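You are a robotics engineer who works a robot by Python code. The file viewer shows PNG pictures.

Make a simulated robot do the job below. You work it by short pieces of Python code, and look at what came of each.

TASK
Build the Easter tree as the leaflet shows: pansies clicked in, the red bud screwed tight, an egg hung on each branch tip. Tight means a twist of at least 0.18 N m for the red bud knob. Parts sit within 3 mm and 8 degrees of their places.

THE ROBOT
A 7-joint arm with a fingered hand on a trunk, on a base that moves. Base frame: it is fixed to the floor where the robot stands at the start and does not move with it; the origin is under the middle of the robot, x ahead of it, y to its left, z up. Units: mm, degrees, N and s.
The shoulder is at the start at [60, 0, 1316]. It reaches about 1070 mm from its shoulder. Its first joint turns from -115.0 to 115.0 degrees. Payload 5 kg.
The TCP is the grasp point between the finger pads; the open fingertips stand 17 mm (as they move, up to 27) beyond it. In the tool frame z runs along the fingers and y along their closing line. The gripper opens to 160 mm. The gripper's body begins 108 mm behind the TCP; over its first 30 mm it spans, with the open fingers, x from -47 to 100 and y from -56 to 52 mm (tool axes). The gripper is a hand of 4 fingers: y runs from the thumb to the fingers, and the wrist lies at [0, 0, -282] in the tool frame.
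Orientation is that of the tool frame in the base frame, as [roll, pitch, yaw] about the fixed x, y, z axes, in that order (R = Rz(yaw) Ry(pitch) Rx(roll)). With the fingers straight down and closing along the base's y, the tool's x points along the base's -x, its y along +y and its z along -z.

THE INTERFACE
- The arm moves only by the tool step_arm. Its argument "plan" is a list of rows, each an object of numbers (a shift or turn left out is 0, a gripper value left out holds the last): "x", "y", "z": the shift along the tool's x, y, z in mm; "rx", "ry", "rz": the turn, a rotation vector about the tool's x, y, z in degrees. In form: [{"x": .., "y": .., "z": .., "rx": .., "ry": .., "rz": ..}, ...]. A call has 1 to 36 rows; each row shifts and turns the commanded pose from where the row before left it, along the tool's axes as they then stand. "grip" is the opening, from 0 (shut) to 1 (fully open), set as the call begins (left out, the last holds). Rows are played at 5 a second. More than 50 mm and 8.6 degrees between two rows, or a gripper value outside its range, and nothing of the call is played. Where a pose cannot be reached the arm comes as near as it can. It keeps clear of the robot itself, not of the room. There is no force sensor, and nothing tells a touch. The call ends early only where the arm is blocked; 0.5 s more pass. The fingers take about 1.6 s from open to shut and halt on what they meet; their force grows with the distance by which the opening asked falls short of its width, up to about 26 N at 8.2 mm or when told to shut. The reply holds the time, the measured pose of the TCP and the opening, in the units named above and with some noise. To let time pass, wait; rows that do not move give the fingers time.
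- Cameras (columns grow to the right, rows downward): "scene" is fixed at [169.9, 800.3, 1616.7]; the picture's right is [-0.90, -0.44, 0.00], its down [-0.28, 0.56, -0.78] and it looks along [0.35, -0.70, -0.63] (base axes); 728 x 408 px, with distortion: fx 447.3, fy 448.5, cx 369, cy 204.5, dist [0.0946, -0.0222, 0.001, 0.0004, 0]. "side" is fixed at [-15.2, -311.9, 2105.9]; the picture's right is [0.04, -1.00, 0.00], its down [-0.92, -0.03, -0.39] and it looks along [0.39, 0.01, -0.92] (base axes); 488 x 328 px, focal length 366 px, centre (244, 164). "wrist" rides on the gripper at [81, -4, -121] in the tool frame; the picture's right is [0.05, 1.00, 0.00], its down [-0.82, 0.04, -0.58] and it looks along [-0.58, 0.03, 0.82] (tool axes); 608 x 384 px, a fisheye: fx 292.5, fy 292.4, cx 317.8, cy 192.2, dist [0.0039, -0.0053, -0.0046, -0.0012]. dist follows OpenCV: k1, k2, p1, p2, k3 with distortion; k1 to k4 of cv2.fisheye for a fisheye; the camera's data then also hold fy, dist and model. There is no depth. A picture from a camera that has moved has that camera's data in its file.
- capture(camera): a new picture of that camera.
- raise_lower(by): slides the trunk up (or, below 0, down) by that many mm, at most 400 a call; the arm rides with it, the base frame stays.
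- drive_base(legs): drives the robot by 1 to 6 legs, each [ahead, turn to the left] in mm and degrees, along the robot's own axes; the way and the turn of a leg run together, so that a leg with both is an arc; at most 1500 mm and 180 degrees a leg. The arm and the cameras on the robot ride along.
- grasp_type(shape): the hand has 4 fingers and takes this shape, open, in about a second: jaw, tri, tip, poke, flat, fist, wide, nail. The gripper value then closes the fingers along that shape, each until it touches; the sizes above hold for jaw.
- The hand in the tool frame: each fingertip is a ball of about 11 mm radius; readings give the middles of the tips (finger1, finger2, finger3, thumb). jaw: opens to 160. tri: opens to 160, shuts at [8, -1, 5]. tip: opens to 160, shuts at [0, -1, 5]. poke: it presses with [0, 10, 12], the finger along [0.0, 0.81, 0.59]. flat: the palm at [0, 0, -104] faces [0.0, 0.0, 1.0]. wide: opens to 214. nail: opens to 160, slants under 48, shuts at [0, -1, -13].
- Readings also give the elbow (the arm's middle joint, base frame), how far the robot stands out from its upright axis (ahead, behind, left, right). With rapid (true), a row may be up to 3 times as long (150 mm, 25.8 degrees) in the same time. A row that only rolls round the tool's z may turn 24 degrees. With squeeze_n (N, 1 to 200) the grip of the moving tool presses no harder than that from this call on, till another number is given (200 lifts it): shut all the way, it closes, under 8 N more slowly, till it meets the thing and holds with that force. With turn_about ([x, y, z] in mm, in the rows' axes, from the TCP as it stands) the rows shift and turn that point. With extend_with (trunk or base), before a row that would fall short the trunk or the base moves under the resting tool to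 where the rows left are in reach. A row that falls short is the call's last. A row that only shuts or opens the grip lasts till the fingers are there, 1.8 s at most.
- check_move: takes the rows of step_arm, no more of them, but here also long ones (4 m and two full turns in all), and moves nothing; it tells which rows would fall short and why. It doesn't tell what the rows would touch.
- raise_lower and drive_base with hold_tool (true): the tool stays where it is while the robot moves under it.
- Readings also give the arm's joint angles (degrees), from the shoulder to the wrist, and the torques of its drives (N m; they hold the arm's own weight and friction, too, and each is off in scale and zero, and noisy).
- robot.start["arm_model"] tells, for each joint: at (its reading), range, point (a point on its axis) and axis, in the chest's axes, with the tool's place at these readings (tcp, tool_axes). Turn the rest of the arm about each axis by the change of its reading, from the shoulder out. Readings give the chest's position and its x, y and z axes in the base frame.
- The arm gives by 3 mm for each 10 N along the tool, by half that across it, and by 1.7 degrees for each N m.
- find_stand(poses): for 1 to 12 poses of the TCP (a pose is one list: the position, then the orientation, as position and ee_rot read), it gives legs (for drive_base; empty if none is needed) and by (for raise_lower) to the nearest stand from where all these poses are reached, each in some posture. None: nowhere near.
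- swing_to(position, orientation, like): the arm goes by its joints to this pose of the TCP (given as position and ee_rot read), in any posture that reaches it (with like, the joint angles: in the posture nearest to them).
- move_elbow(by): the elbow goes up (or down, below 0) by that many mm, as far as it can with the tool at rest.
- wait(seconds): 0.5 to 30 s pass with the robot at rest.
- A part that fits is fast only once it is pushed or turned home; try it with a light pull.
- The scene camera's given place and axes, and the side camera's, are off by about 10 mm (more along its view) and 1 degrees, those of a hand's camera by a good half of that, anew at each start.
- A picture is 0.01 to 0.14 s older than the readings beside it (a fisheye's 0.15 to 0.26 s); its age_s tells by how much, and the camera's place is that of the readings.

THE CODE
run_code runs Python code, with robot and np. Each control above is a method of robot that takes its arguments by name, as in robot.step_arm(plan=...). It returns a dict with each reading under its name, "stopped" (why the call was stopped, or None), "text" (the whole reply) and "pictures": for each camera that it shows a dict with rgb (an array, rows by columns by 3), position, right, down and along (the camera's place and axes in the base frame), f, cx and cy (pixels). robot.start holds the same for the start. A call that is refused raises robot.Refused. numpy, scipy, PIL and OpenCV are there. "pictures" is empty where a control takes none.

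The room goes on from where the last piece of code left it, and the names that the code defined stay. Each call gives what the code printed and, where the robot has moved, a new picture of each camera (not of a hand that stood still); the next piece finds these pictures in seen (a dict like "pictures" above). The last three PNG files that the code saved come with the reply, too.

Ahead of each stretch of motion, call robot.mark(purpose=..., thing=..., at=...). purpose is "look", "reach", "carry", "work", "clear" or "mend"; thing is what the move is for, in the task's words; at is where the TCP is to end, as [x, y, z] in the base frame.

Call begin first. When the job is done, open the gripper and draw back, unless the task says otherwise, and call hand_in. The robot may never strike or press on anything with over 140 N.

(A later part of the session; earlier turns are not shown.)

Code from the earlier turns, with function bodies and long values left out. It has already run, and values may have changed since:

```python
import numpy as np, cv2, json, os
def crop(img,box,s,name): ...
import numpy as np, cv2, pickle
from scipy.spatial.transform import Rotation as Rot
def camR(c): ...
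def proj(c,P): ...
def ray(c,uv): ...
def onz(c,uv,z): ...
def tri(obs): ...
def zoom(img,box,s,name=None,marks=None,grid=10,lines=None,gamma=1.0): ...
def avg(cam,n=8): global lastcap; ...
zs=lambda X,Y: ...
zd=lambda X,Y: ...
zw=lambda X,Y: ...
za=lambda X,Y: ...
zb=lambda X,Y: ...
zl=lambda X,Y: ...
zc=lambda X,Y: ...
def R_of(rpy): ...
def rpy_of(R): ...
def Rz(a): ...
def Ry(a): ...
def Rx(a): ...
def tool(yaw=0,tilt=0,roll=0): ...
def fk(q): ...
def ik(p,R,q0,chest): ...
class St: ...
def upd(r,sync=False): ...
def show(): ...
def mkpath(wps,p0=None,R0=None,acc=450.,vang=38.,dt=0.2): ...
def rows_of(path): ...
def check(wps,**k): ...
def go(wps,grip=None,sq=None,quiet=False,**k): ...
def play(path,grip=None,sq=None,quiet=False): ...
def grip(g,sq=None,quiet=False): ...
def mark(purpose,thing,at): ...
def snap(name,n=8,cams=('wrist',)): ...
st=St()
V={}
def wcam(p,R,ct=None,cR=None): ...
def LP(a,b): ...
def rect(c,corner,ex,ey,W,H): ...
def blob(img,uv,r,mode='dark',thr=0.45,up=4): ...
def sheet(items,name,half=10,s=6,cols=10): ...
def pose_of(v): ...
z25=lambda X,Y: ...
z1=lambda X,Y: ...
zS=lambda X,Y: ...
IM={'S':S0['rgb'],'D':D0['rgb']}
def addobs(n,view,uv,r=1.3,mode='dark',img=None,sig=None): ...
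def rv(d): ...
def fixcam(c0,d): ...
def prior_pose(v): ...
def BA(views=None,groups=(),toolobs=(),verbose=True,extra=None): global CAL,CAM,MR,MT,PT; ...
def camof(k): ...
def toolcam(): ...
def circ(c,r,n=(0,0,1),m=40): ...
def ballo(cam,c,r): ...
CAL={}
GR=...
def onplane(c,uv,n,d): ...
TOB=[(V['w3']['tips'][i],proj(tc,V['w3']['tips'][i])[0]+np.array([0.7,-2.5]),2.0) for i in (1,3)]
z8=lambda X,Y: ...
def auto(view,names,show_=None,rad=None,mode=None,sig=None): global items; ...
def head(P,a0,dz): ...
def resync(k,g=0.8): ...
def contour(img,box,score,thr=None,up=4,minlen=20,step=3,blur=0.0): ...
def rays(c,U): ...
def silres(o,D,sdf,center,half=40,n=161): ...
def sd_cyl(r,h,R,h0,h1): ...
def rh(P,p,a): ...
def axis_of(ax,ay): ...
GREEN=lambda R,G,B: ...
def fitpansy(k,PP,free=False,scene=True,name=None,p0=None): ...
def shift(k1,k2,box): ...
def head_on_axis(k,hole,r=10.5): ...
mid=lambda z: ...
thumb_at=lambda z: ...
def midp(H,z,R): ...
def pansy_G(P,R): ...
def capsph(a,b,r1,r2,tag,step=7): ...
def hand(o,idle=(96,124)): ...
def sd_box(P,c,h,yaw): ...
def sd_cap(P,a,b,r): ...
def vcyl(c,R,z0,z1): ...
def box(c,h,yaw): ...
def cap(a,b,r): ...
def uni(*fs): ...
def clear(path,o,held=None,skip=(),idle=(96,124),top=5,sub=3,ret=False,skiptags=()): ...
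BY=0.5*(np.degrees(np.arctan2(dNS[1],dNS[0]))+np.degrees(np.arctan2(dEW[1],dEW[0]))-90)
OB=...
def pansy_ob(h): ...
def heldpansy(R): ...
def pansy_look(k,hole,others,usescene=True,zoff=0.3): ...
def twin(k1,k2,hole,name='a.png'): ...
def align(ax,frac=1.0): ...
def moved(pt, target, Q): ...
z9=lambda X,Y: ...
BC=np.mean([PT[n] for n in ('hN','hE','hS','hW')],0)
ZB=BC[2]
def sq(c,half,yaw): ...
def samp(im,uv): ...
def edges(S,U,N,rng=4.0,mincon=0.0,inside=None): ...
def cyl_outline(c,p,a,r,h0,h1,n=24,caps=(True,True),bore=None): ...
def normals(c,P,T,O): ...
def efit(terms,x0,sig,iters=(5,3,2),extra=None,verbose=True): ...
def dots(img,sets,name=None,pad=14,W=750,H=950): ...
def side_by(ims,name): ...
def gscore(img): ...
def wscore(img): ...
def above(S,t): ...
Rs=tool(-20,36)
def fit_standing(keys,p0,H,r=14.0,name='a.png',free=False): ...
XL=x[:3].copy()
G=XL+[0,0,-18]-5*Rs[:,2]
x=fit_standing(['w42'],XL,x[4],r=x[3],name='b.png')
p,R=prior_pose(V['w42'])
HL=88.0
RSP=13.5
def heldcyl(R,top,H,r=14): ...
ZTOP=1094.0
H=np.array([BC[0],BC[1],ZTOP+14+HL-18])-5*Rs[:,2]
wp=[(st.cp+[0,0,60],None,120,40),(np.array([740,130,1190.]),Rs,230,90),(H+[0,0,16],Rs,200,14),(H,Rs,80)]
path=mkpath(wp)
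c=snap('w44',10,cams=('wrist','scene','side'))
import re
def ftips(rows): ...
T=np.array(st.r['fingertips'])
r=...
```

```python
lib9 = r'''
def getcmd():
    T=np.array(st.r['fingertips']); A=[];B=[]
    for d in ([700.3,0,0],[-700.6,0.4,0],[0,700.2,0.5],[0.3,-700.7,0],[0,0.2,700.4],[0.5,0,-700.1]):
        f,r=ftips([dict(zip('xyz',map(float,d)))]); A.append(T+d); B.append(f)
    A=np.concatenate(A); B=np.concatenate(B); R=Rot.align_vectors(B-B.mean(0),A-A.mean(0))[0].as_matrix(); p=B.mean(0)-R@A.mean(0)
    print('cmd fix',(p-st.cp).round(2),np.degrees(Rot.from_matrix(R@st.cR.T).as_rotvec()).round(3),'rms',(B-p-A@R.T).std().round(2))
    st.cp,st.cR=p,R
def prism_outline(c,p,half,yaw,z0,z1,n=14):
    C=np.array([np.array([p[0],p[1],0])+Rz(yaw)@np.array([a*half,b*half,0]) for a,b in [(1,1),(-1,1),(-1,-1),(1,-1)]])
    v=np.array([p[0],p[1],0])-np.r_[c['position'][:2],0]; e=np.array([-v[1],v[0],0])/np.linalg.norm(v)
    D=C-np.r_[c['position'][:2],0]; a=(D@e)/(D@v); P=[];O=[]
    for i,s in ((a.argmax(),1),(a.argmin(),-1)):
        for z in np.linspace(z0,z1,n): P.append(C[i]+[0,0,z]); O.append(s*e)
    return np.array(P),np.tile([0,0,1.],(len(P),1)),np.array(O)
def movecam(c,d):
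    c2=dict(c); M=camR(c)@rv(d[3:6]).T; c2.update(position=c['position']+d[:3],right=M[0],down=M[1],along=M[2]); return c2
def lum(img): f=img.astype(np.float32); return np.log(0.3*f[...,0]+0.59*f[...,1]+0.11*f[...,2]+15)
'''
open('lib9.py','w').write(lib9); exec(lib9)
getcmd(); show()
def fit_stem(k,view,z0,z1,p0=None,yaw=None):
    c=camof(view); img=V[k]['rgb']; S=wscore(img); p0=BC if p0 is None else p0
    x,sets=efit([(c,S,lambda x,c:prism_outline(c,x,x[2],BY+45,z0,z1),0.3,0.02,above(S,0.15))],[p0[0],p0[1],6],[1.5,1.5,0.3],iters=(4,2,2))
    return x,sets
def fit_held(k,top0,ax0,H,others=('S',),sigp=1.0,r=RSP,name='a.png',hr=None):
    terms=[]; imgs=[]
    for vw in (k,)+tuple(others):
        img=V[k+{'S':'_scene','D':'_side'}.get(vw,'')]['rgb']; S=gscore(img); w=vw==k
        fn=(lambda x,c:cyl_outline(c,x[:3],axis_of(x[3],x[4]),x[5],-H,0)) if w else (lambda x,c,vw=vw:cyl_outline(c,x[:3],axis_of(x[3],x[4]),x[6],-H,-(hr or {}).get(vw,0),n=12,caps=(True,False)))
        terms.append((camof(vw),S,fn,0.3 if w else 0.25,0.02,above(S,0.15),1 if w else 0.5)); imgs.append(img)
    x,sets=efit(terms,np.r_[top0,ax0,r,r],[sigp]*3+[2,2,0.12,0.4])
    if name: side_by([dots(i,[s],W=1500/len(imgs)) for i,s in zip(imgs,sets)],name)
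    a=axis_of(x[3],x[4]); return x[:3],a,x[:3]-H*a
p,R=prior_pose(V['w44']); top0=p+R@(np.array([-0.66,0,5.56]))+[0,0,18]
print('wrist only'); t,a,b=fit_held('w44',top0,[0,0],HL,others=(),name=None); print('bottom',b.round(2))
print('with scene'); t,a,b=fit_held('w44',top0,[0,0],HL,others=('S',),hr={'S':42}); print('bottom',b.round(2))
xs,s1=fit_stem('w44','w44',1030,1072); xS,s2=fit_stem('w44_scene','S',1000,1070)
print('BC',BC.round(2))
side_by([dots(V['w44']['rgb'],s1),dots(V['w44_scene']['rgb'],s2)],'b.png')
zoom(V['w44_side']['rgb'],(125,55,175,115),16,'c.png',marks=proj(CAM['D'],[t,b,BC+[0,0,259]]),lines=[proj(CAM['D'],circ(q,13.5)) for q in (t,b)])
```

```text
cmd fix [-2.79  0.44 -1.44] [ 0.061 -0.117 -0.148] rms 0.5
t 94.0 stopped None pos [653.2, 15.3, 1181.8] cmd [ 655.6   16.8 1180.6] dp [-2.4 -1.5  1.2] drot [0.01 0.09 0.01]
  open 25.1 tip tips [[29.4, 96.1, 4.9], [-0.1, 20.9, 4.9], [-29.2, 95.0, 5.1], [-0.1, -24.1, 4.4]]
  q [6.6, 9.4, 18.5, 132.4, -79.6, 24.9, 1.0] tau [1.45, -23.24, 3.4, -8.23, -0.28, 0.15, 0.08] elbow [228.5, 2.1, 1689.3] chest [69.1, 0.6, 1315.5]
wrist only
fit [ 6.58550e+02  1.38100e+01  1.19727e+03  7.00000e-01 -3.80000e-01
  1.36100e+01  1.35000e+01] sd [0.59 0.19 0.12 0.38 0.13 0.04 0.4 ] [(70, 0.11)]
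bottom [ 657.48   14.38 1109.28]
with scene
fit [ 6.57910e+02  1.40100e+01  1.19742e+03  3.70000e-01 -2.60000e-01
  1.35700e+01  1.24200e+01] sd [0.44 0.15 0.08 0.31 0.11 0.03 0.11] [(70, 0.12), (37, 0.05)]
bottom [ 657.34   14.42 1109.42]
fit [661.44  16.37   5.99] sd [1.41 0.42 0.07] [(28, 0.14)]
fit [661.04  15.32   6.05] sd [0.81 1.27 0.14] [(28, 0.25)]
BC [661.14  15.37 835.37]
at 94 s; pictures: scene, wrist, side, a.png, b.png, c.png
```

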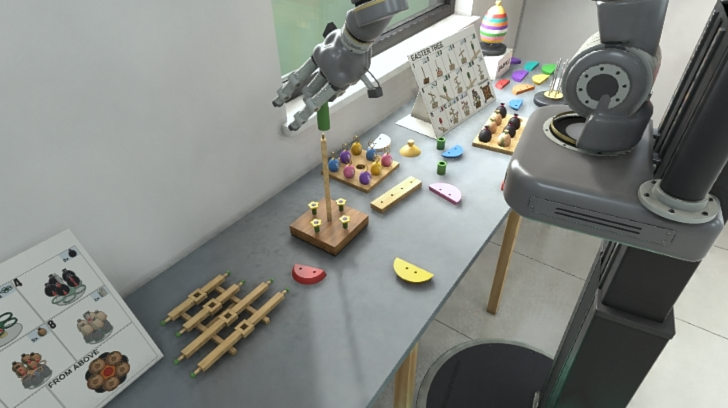

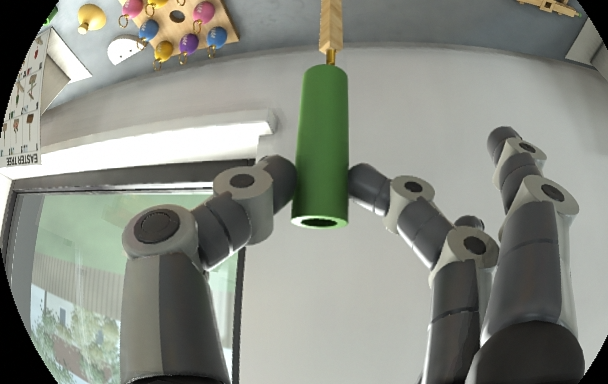

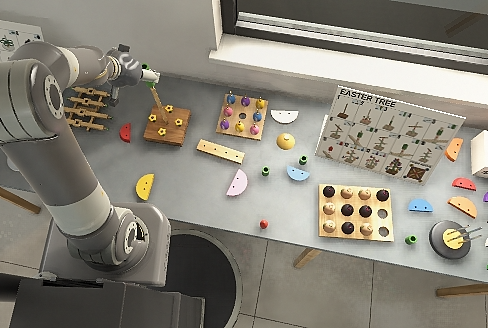

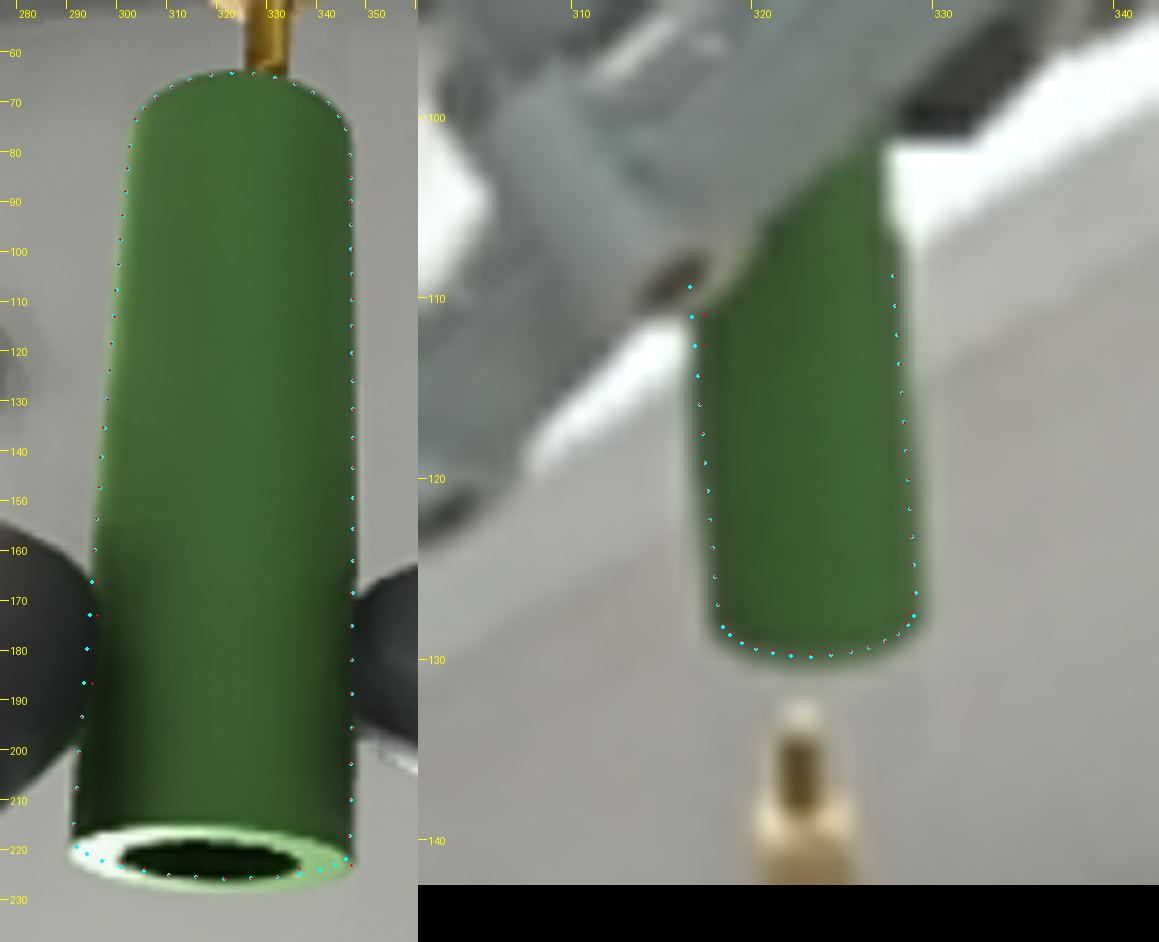

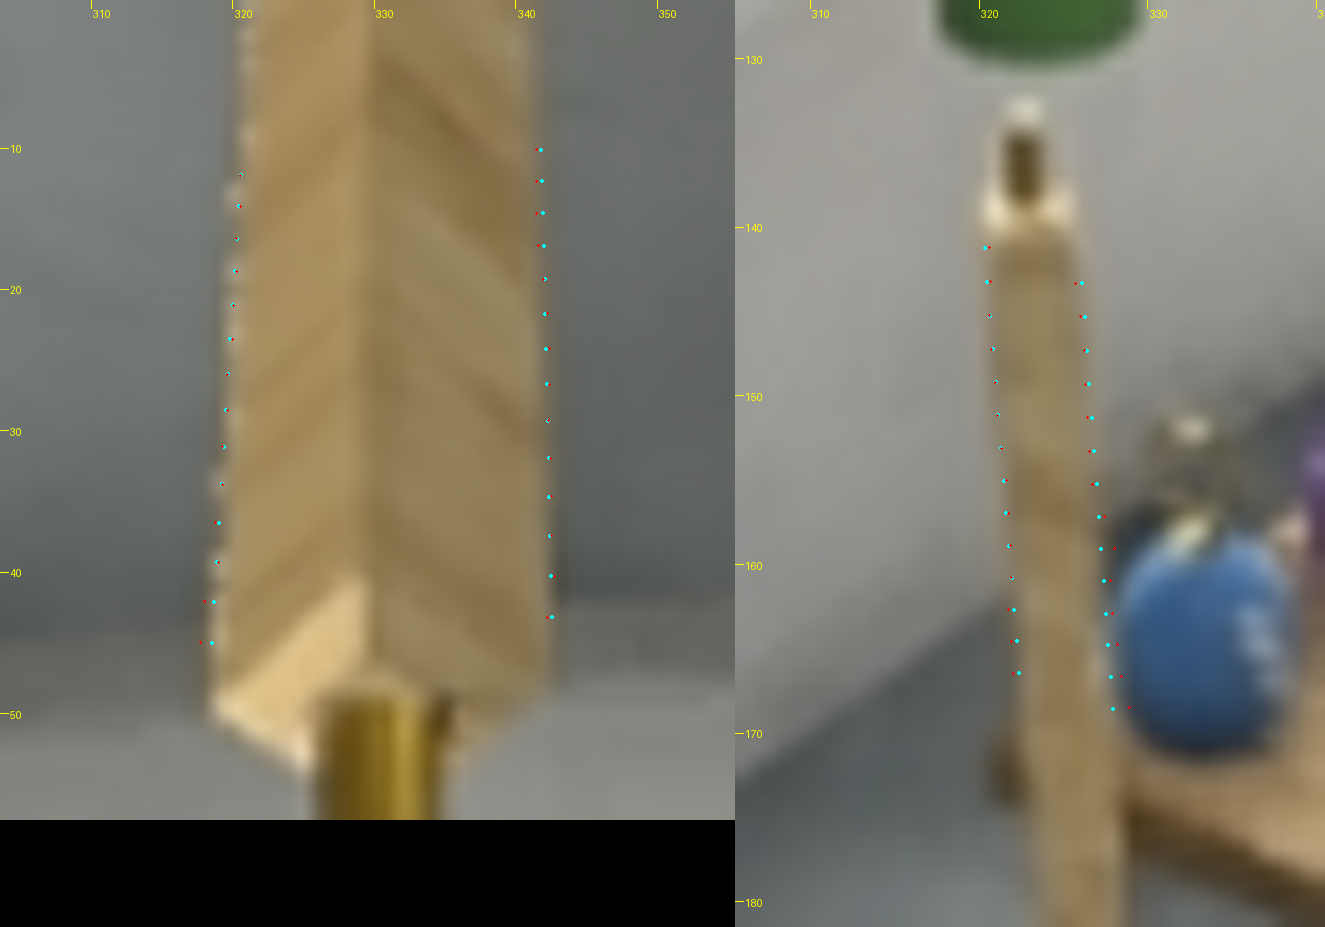

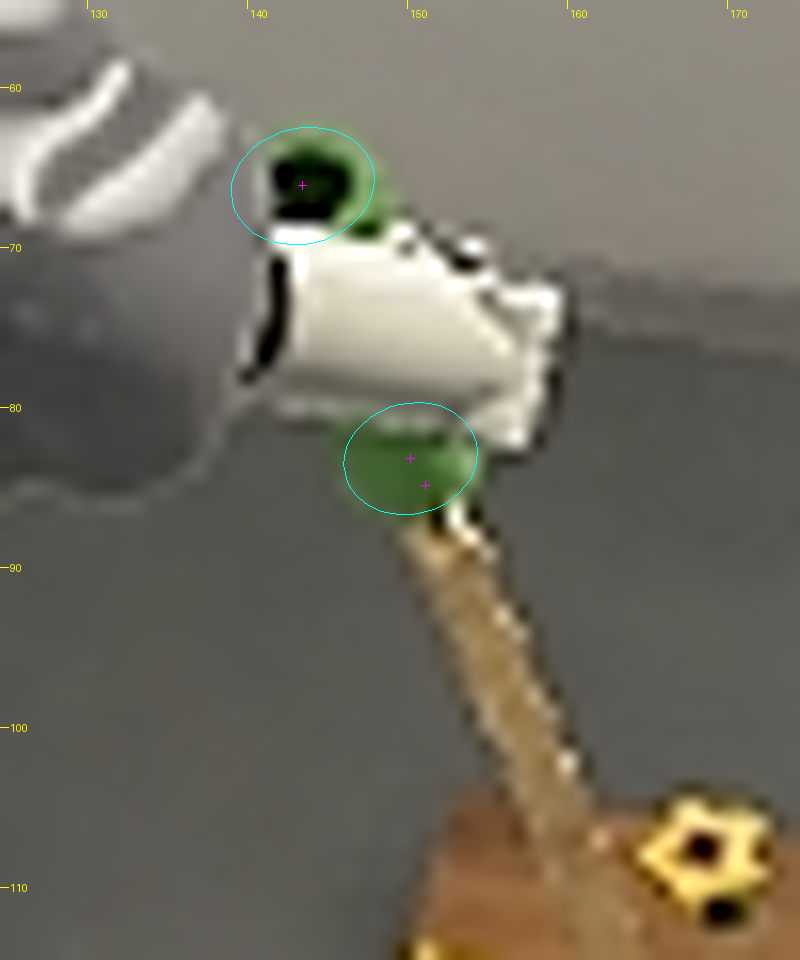

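```python
d=np.array([3.2,2.3,0]); p0=st.cp+d
go([(p0+[0,0,-12],None,40,3),(p0+[0,0,-22],None,25)])
def held_vs_stem(k,H,hr,zs,others=('S',),zsS=(960,1060)):
    p,R=prior_pose(V[k]); t,a,b=fit_held(k,p+R@topT,axT(R),H,others=(),name='a.png',sigp=0.5)
    xs,s1=fit_stem(k,k,*zs)
    out=[(b-np.r_[xs[:2],0]).round(2)]
    if 'S' in others:
        img=V[k+'_scene']['rgb']; S=gscore(img)
        x,s3=efit([(CAM['S'],S,lambda x,c:cyl_outline(c,x[:3],a,x[3],0,hr,n=10,caps=(True,False)),0.25,0.02,above(S,0.15),0.5)],np.r_[b,12.5],[1.5,1.5,1.5,0.4],verbose=False)
        v=BC-CAM['S']['position']; e=np.array([-v[1],v[0]])/np.hypot(v[0],v[1]); out.append(('scene lateral',e.round(2),round(float(e@(x[:2]-np.array([661.04,15.32]))),2),'wrist says',round(float(e@(b[:2]-xs[:2])),2)))
        side_by([dots(V[k]['rgb'],s1),dots(img,s3)],'b.png')
    print('bottom - stem',out,'axis',np.degrees(a[:2]).round(2)); return t,a,b,xs
p,R=prior_pose(V['w44']); topT=R.T@(t-p); aT=R.T@a; axT=lambda R:np.degrees(np.arctan((R@aT)[:2]/(R@aT)[2]))
snap('w45',8,cams=('wrist','scene'))
t,a,b,xs=held_vs_stem('w45',HL,40,(1010,1066))
```

```text
t 95.1 stopped None pos [659.8, 17.3, 1159.5] cmd [ 658.8   19.1 1158.6] dp [ 1.  -1.8  0.9] drot [0.01 0.09 0.01]
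  open 25.1 tip tips [[29.4, 96.1, 4.9], [-0.1, 20.9, 4.9], [-29.2, 95.0, 5.1], [-0.1, -24.1, 4.4]]
  q [4.8, 13.0, 17.1, 132.2, -88.6, 25.0, 10.3] tau [1.01, -24.81, 2.9, -7.36, -0.27, 0.18, 0.1] elbow [254.0, 2.4, 1683.4] chest [69.4, 0.6, 1315.4]
fit [ 6.62340e+02  1.63700e+01  1.17464e+03  4.50000e-01 -3.50000e-01
  1.35800e+01  1.35000e+01] sd [0.4  0.14 0.1  0.27 0.1  0.04 0.4 ] [(71, 0.13)]
fit [661.34  16.05   6.02] sd [1.39 0.45 0.07] [(28, 0.08)]
bottom - stem [array([3.00000e-01, 8.60000e-01, 1.08664e+03]), ('scene lateral', array([0.85, 0.53]), 1.85, 'wrist says', 0.71)] axis [ 0.45 -0.35]
at 95 s; pictures: scene, wrist, side, a.png, b.png
```

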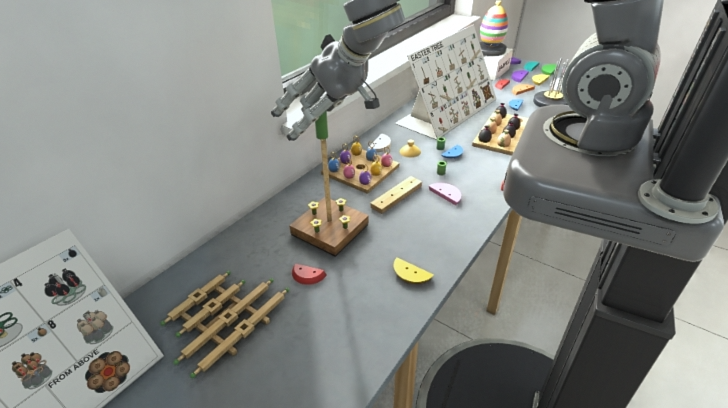

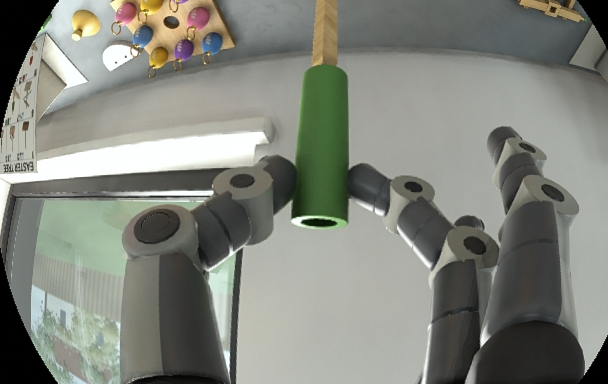

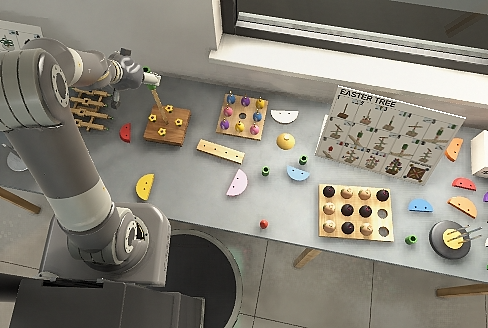

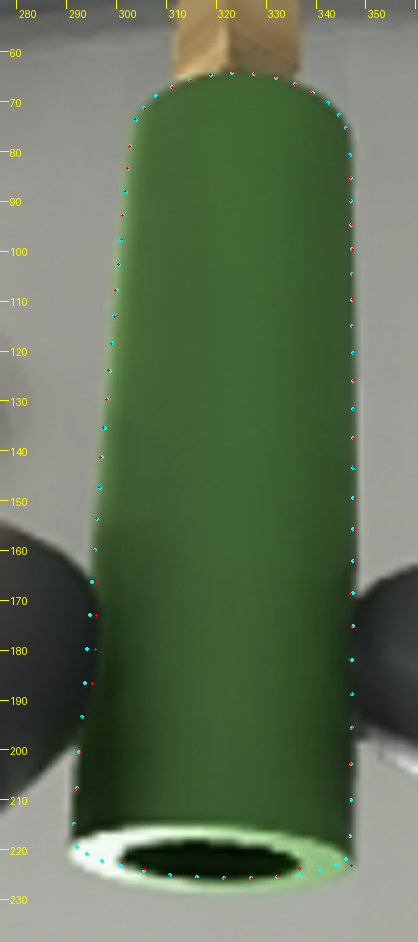

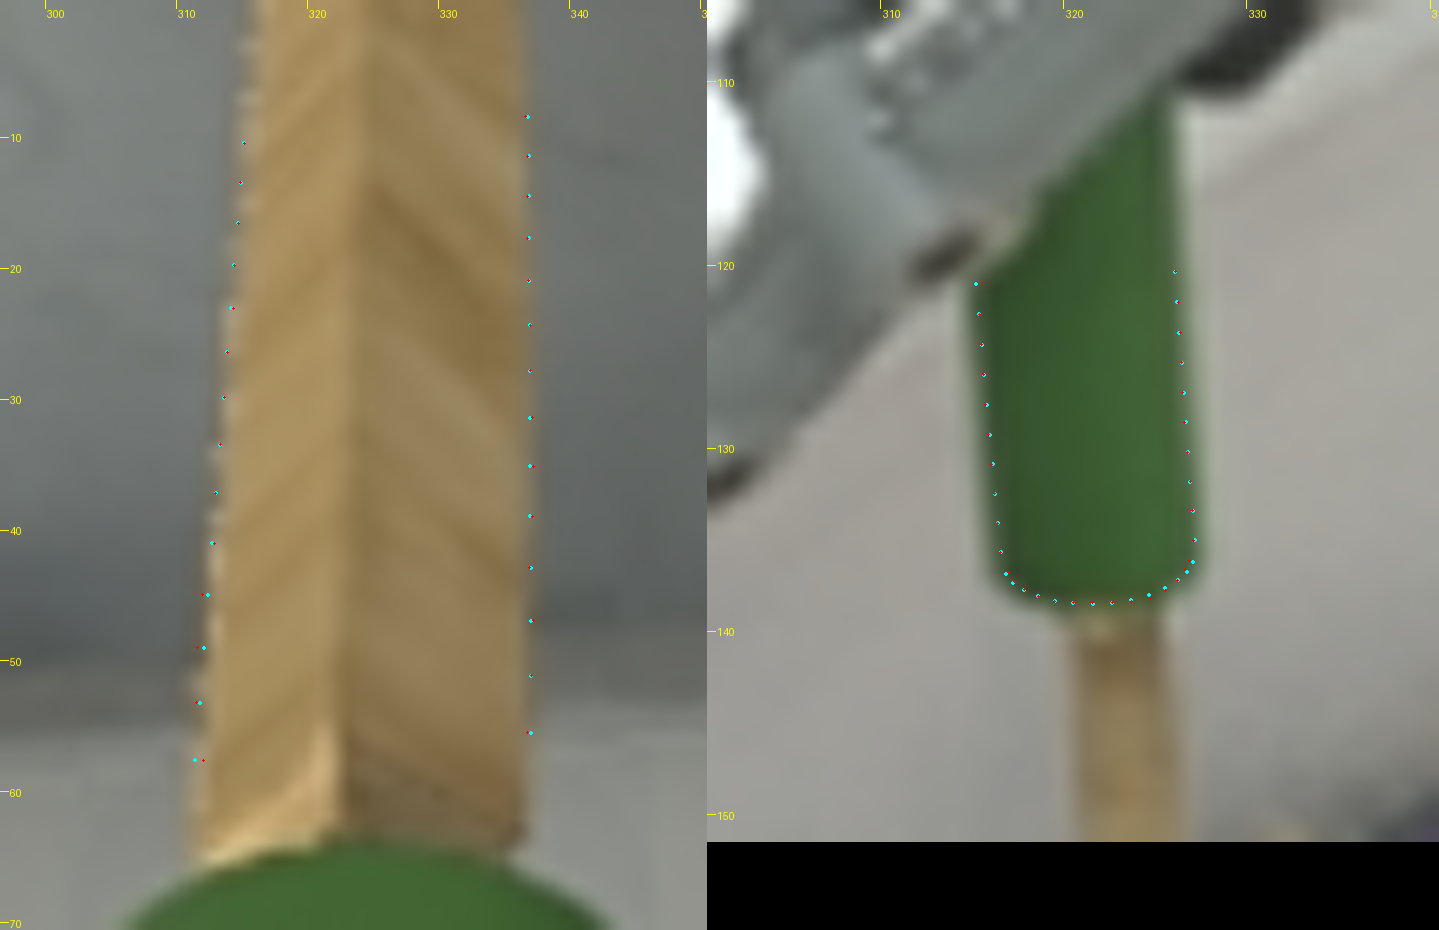

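```python
np.set_printoptions(suppress=True,linewidth=150)
p0=st.cp+[-1.2,-0.5,0]
go([(p0+[0,0,-4],None,15,1),(p0+[0,0,-16],None,20,3),(p0+[0,0,-45],None,50)],sq=8)
snap('w46',8,cams=('wrist','scene'))
t,a,b,xs=held_vs_stem('w46',HL,40,(960,1022))
print(shift('w45','w46',(295,205,345,232)),shift('w45','w46',(300,60,350,80)))
```

```text
t 97.1 stopped None pos [657.8, 18.6, 1113.6] cmd [ 657.6   18.6 1113.6] dp [ 0.2 -0.  -0. ] drot [-0.06  0.12 -0.15]
  open 23.3 tip tips [[30.1, 94.0, 5.3], [0.1, 22.3, 5.9], [-29.2, 95.0, 5.1], [-0.1, -24.1, 4.4]]
  q [3.2, 19.1, 15.7, 133.4, -107.6, 26.4, 29.1] tau [1.98, -27.58, 3.53, -6.12, -0.35, 0.72, 0.16] elbow [289.9, 1.1, 1665.2] chest [69.3, 0.6, 1315.4]
fit [ 661.22   17.24 1129.37    0.65    1.05   13.54   13.5 ] sd [0.4  0.14 0.13 0.28 0.1  0.04 0.4 ] [(70, 0.16)]
fit [661.27  15.7    5.98] sd [1.39 0.46 0.07] [(28, 0.1)]
bottom - stem [array([  -1.06,   -0.08, 1041.39]), ('scene lateral', array([0.85, 0.53]), 0.06, 'wrist says', -0.94)] axis [0.65 1.05]
[ 1.71 -0.71] [-1.9   0.12]
at 97 s; pictures: scene, wrist, side, a.png, b.png
```

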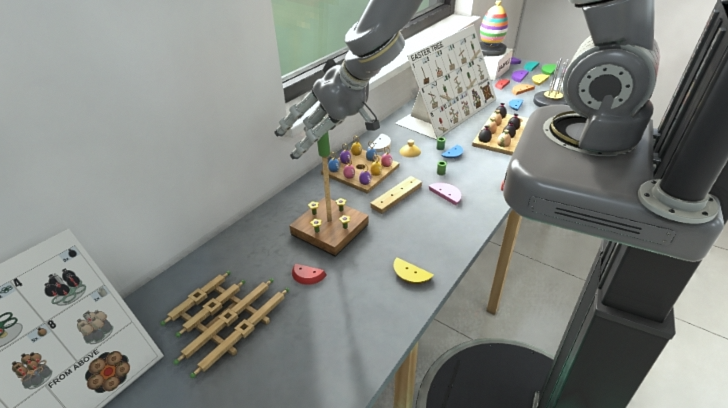

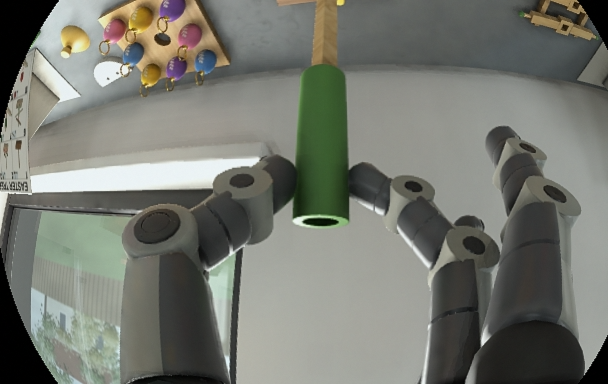

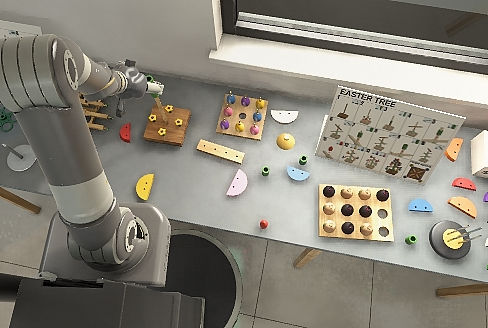

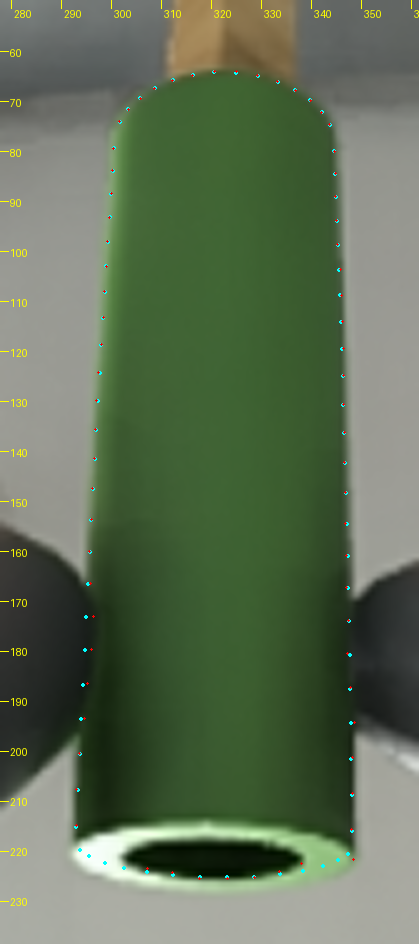

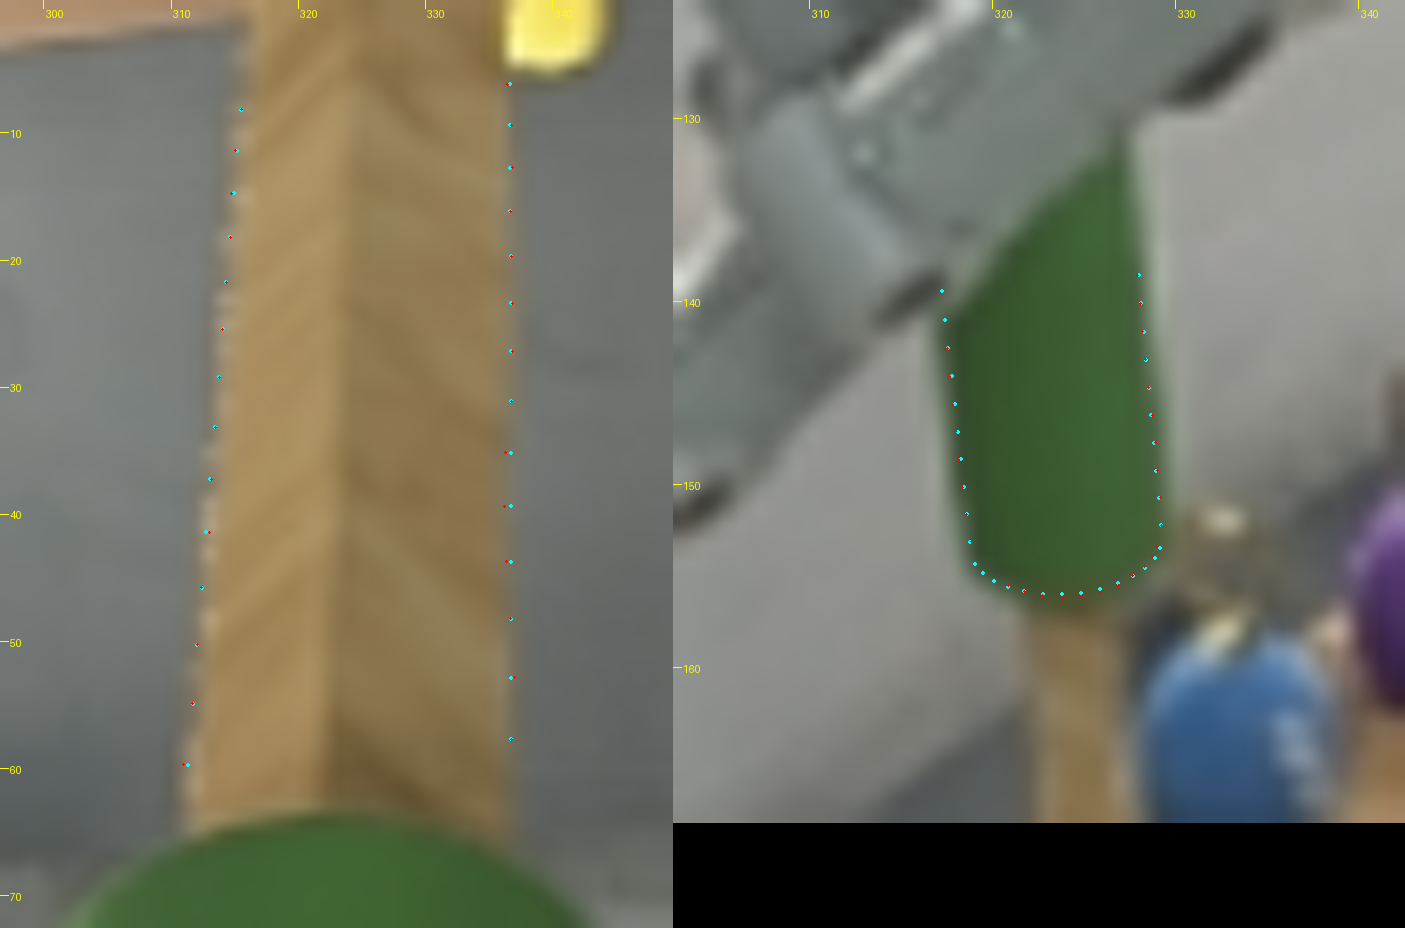

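```python
p0=st.cp+[-0.1,-1.3,0]
check([(p0+[0,0,-206],None,80)])
go([(p0+[0,0,-20],None,50,5),(p0+[0,0,-110],None,80)])
snap('w47',8,cams=('wrist','scene'))
t,a,b,xs=held_vs_stem('w47',HL,40,(870,915),others=())
print(shift('w46','w47',(295,205,345,232)),shift('w46','w47',(300,60,350,80)))
print('base moved?',[ (blob(V['w47_scene']['rgb'],proj(CAM['S'],PT[h]+[0,0,29.6])[0],1.8,'purple')-blob(V['w44_scene']['rgb'],proj(CAM['S'],PT[h]+[0,0,29.6])[0],1.8,'purple')).round(2) for h in ('hS','hW')])
```

```text
14 rows: every row is in reach
fingertips at the last pose, as now bent (base frame): [[670.0, 113.0, 887.0], [669.0, 37.0, 903.0], [716.0, 97.0, 922.0], [652.0, -6.0, 905.0]]
t 99.2 stopped None pos [658.3, 17.4, 1003.4] cmd [ 657.5   17.3 1003.6] dp [ 0.8  0.1 -0.2] drot [-0.06  0.12 -0.15]
  open 23.3 tip tips [[30.1, 94.0, 5.3], [0.1, 22.3, 5.9], [-29.2, 95.0, 5.1], [-0.1, -24.1, 4.4]]
  q [6.9, 37.6, 19.2, 131.9, -138.6, 39.7, 50.8] tau [2.02, -33.7, 5.77, -4.34, -0.4, 1.01, 0.18] elbow [394.3, -16.8, 1602.0] chest [69.1, 0.5, 1315.9]
fit [ 660.82   16.15 1020.44    1.9     0.49   13.55   13.5 ] sd [0.41 0.13 0.13 0.27 0.1  0.04 0.4 ] [(65, 0.13)]
fit [661.07  14.48   5.79] sd [1.4  0.46 0.08] [(20, 0.18)]
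bottom - stem [array([ -3.17,   0.92, 932.49])] axis [1.9  0.49]
[-0.65 -0.24] [ 0.09 -0.86]
base moved? [array([0.02, 0.  ]), array([-0.05,  0.  ])]
at 99 s; pictures: scene, wrist, side, a.png
```

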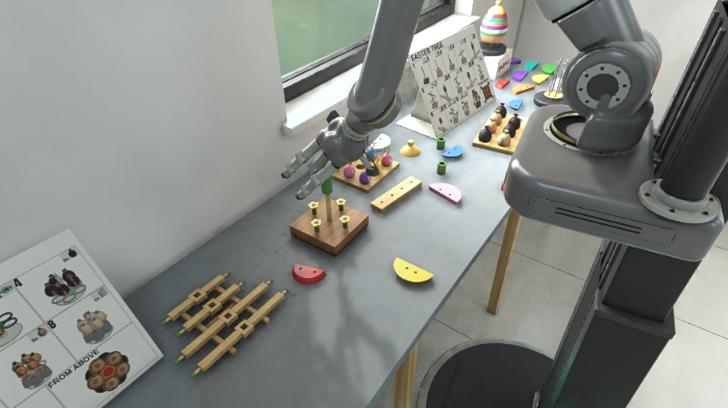

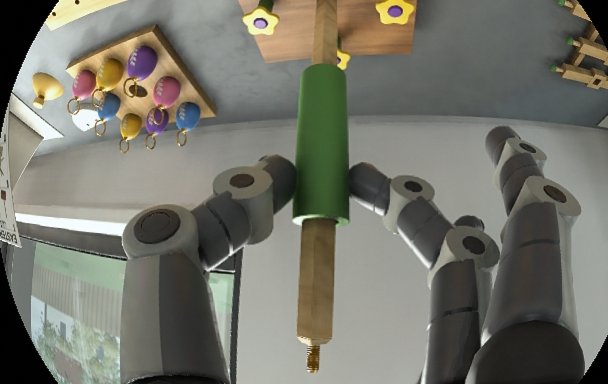

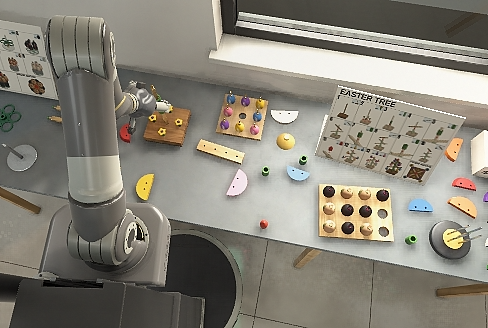

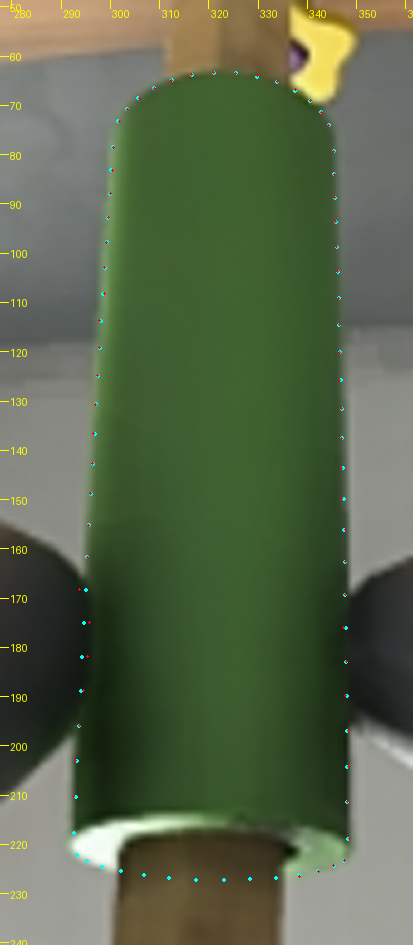

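```python
p0=st.cp+[-0.5,0,0]
zb=ZB+ (1003.5-931.4)
go([(np.r_[p0[:2],zb+10],None,80,5),(np.r_[p0[:2],zb-0.3],None,20)])
c=snap('w48',8,cams=('wrist','scene'))
print(shift('w47','w48',(295,205,345,232)),shift('w47','w48',(300,60,350,80)))
cm=camof('w48')
zoom(c['rgb'],(220,20,430,250),5,'a.png',lines=[proj(cm,circ(BC,13.6)),proj(cm,circ(BC+[0,0,88],13.6))])
# branch geometry from the earlier close view
c=CAM['w41']
for nme,XY,z in [('bar end near',(1073,61),823.6),('bar end far',(1071,92),823.6),('bar end near bottom',(1073,19),811.6),('hub a',(1283,60),823.6),('hub b',(1261,130),823.6),('hub c',(1342,143),823.6),('hub d',(1376,72),823.6),('hole a',(1309,81),823.6),('hole b',(1295,115),823.6),('hole c',(1333,122),823.6),('hole d',(1346,87),823.6),('rail a',(1145,22),811.6),('rail b',(1185,26),811.6),('rail2 a',(1405,80),811.6),('rail2 b',(1447,88),811.6)]:
    dD=PT['D1']-PT['D2']; yawD=np.degrees(np.arctan2(dD[1],dD[0]))
    print(nme,(Rz(yawD).T@(onz(c,z25(*XY),z)-PT['D0'])).round(1))
print(yawD,[ (n,np.linalg.norm(PT[n+'1']-PT[n+'2']).round(1)) for n in 'ABCD'],PT['D2'],PT['D0'])
zoom(V['w42']['rgb'],(410,0,608,100),7.5,'b.png')
```

```text
t 101.3 stopped None pos [656.0, 17.6, 908.8] cmd [657.   17.3 907.2] dp [-1.   0.3  1.6] drot [-0.05 -0.1  -0.09]
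  open 23.3 tip tips [[30.1, 94.0, 5.3], [-0.4, 20.5, 6.0], [-29.2, 95.0, 5.1], [-0.1, -24.1, 4.4]]
  q [7.0, 53.5, 18.1, 126.8, -153.4, 50.1, 56.8] tau [1.69, -31.67, 5.8, -1.25, -0.14, 0.39, 0.19] elbow [462.0, -26.2, 1513.8] chest [68.8, 0.5, 1316.0]
[1.05 0.1 ] [ 30.76 -18.32]
bar end near [-70.4   2.5   1. ]
bar end far [-69.4  -7.4   1. ]
bar end near bottom [-68.4   6.7 -11. ]
hub a [-17.2  11.2   1. ]
hub b [-14.7 -13.4   1. ]
hub c [ 12.6 -12.9   1. ]
hub d [11.2 14.5  1. ]
hole a [-7.3  6.3  1. ]
hole b [-6.7 -6.1  1. ]
hole c [ 6.  -5.9  1. ]
hole d [4.4 7.1 1. ]
rail a [-50.2   7.9 -11. ]
rail b [-39.6   8.3 -11. ]
rail2 a [ 33.3   6.7 -11. ]
rail2 b [ 50.2   8.8 -11. ]
80.32716933060699 [('A', np.float64(252.5)), ('B', np.float64(252.8)), ('C', np.float64(171.9)), ('D', np.float64(172.2))] [792.57428518 267.26132579 817.48774865] [806.83849034 352.20499212 822.64382017]
at 101 s; pictures: scene, wrist, side, a.png, b.png
```

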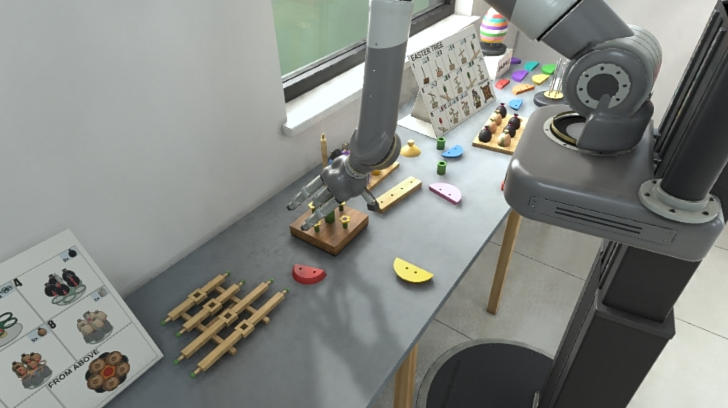

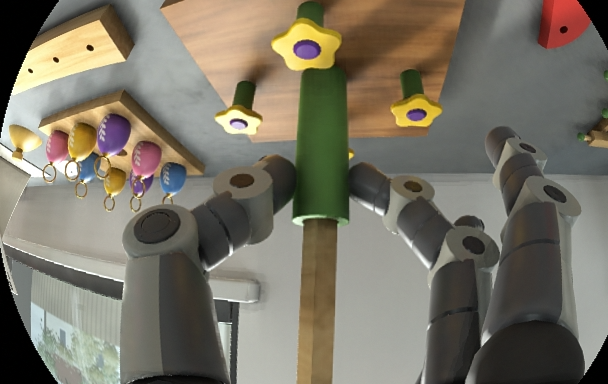

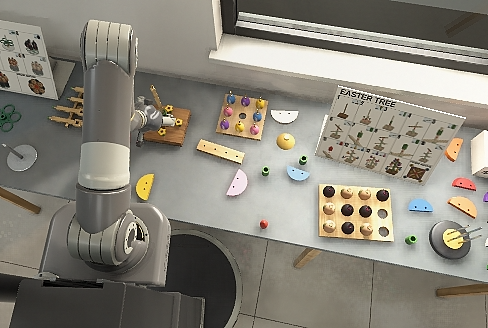

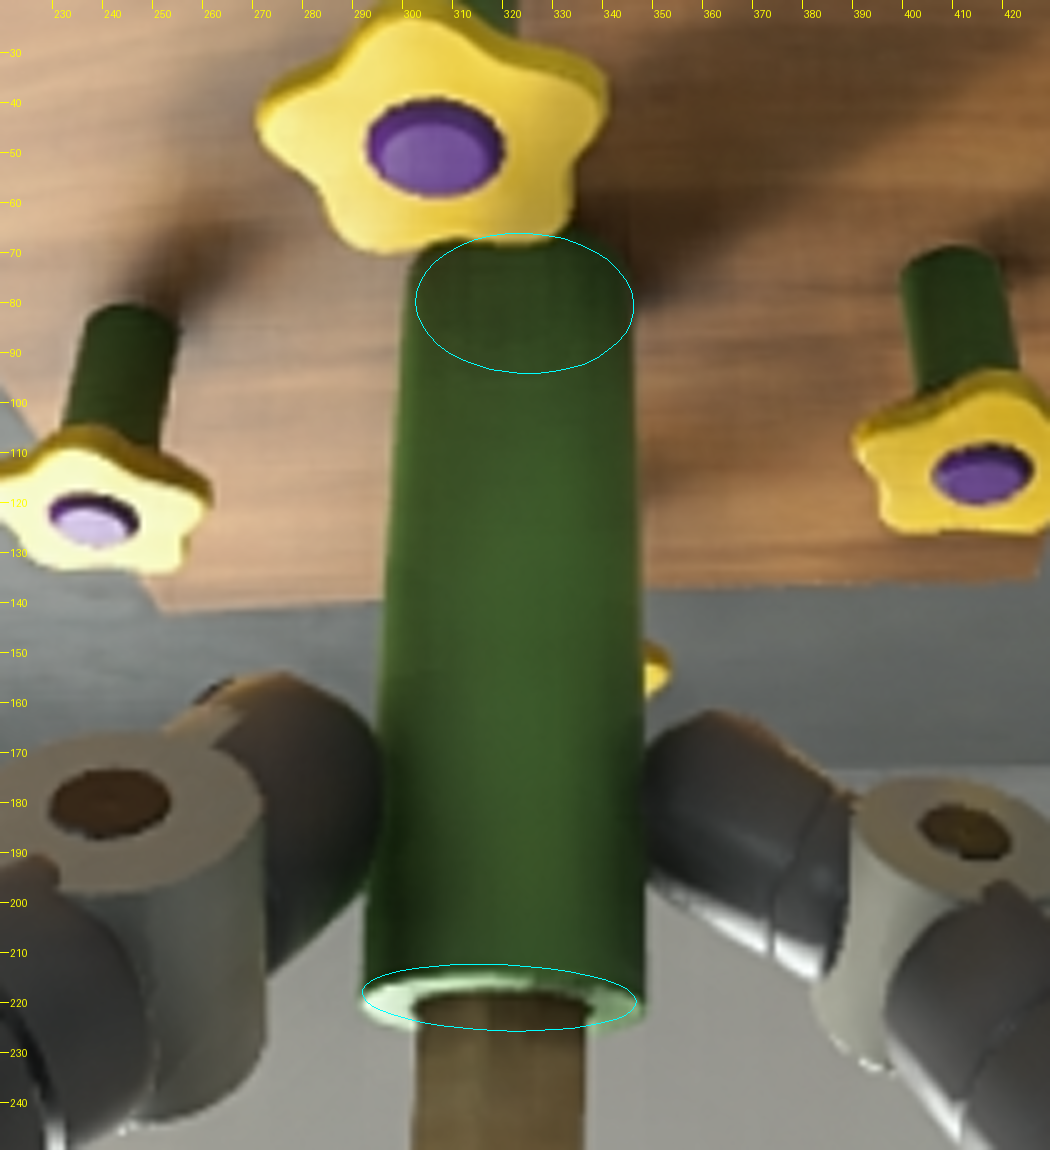

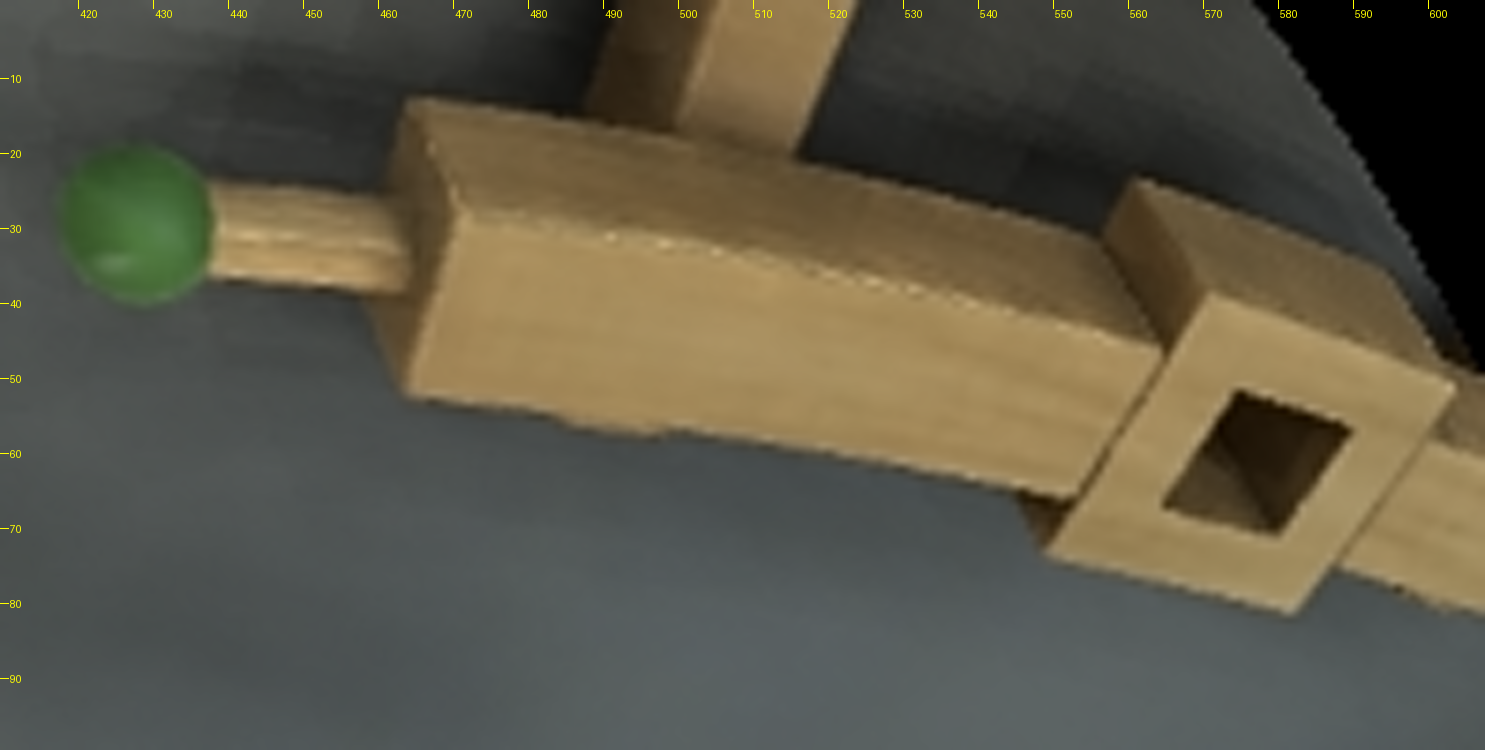

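```python
IM['w42']=V['w42']['rgb']; z75=lambda X,Y:(410+(X+.5)/7.5-.5,(Y+.5)/7.5-.5); items=[]
addobs('D2','w42',z75(138,225),mode=None,sig=0.3); addobs('D0','w42',np.mean([z75(*p) for p in [(1238,390),(1352,429),(1280,534),(1162,506)]],0),mode=None,sig=0.4)
addobs('sL','w42',(319.5,218.8),mode=None,sig=0.5)
BA(groups=GR,toolobs=TOB,verbose=False)
c=CAM['w42']; dD=PT['D1']-PT['D2']; yawD=np.degrees(np.arctan2(dD[1],dD[0])); zt=PT['D0'][2]; print(PT['D0'],PT['D2'],yawD)
for nme,XY,z in [('bar end near',(462,212),zt),('bar end far',(404,394),zt),('bar at hub near',(1162,349),zt),('bar at hub far',(1070,497),zt),('bar end near bottom',(405,100),zt-12),('hub',(1208,295),zt),('hub',(1455,388),zt),('hub',(1293,613),zt),('hub',(1043,549),zt),('hub bottom',(1135,178),zt-12),('hole',(1238,390),zt),('hole',(1352,429),zt),('hole',(1280,534),zt),('hole',(1162,506),zt),('rail',(678,130),zt-12),('rail',(797,155),zt-12),('peg a',(300,187),zt-6),('peg b',(300,285),zt-6),('peg root',(390,245),zt-6),('ball',(138,225),zt-6)]:
    print(nme,(Rz(yawD).T@(onz(c,z75(*XY),z)-PT['D0'])).round(1))
print('ball r',10.5*np.linalg.norm(PT['D2']-c['position'])/292.5)
print({n:PT[n].round(1) for n in ['A0','A1','A2','B0','B1','B2','C0']})
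```

```text
cost 70.3 n 278 mount [  80.08   -6.23 -120.24] [ 0.28  0.59 -0.67] sd [0.35 0.32 0.75 0.06 0.05 0.05]
[806.6966994  352.20294734 822.84693732] [792.28356406 267.49564584 817.57059372] 80.25906959623215
bar end near [-68.4   7.4   0. ]
bar end far [-68.3  -7.8   0. ]
bar at hub near [-14.8   7.8   0. ]
bar at hub far [-14.8  -7.7   0. ]
bar end near bottom [-68.3   6.8 -12. ]
hub [-13.6  13.5   0. ]
hub [13.9 13.3  0. ]
hub [ 13.9 -14.1   0. ]
hub [-14.2 -13.4   0. ]
hub bottom [-13.   13.3 -12. ]
hole [-6.2  6.2  0. ]
hole [6.5 6.  0. ]
hole [ 6.7 -6.2  0. ]
hole [-6.2 -6.5  0. ]
rail [-49.4   7.8 -12. ]
rail [-40.2   7.7 -12. ]
peg a [-76.1   3.4  -6. ]
peg b [-74.5  -4.5  -6. ]
peg root [-69.4  -0.5  -6. ]
ball [-85.6  -0.6  -6. ]
ball r 5.009059081525829
{'A0': array([658.7, 377.9, 822.8]), 'A1': array([679.7, 501.9, 817.6]), 'A2': array([637.1, 253.1, 817.6]), 'B0': array([707.8, 369.8, 822.9]), 'B1': array([729.1, 493.4, 817.6]), 'B2': array([687.2, 244.2, 817.6]), 'C0': array([757.4, 360.8, 822.9])}
at 101 s; pictures: none, as the robot has not moved
```

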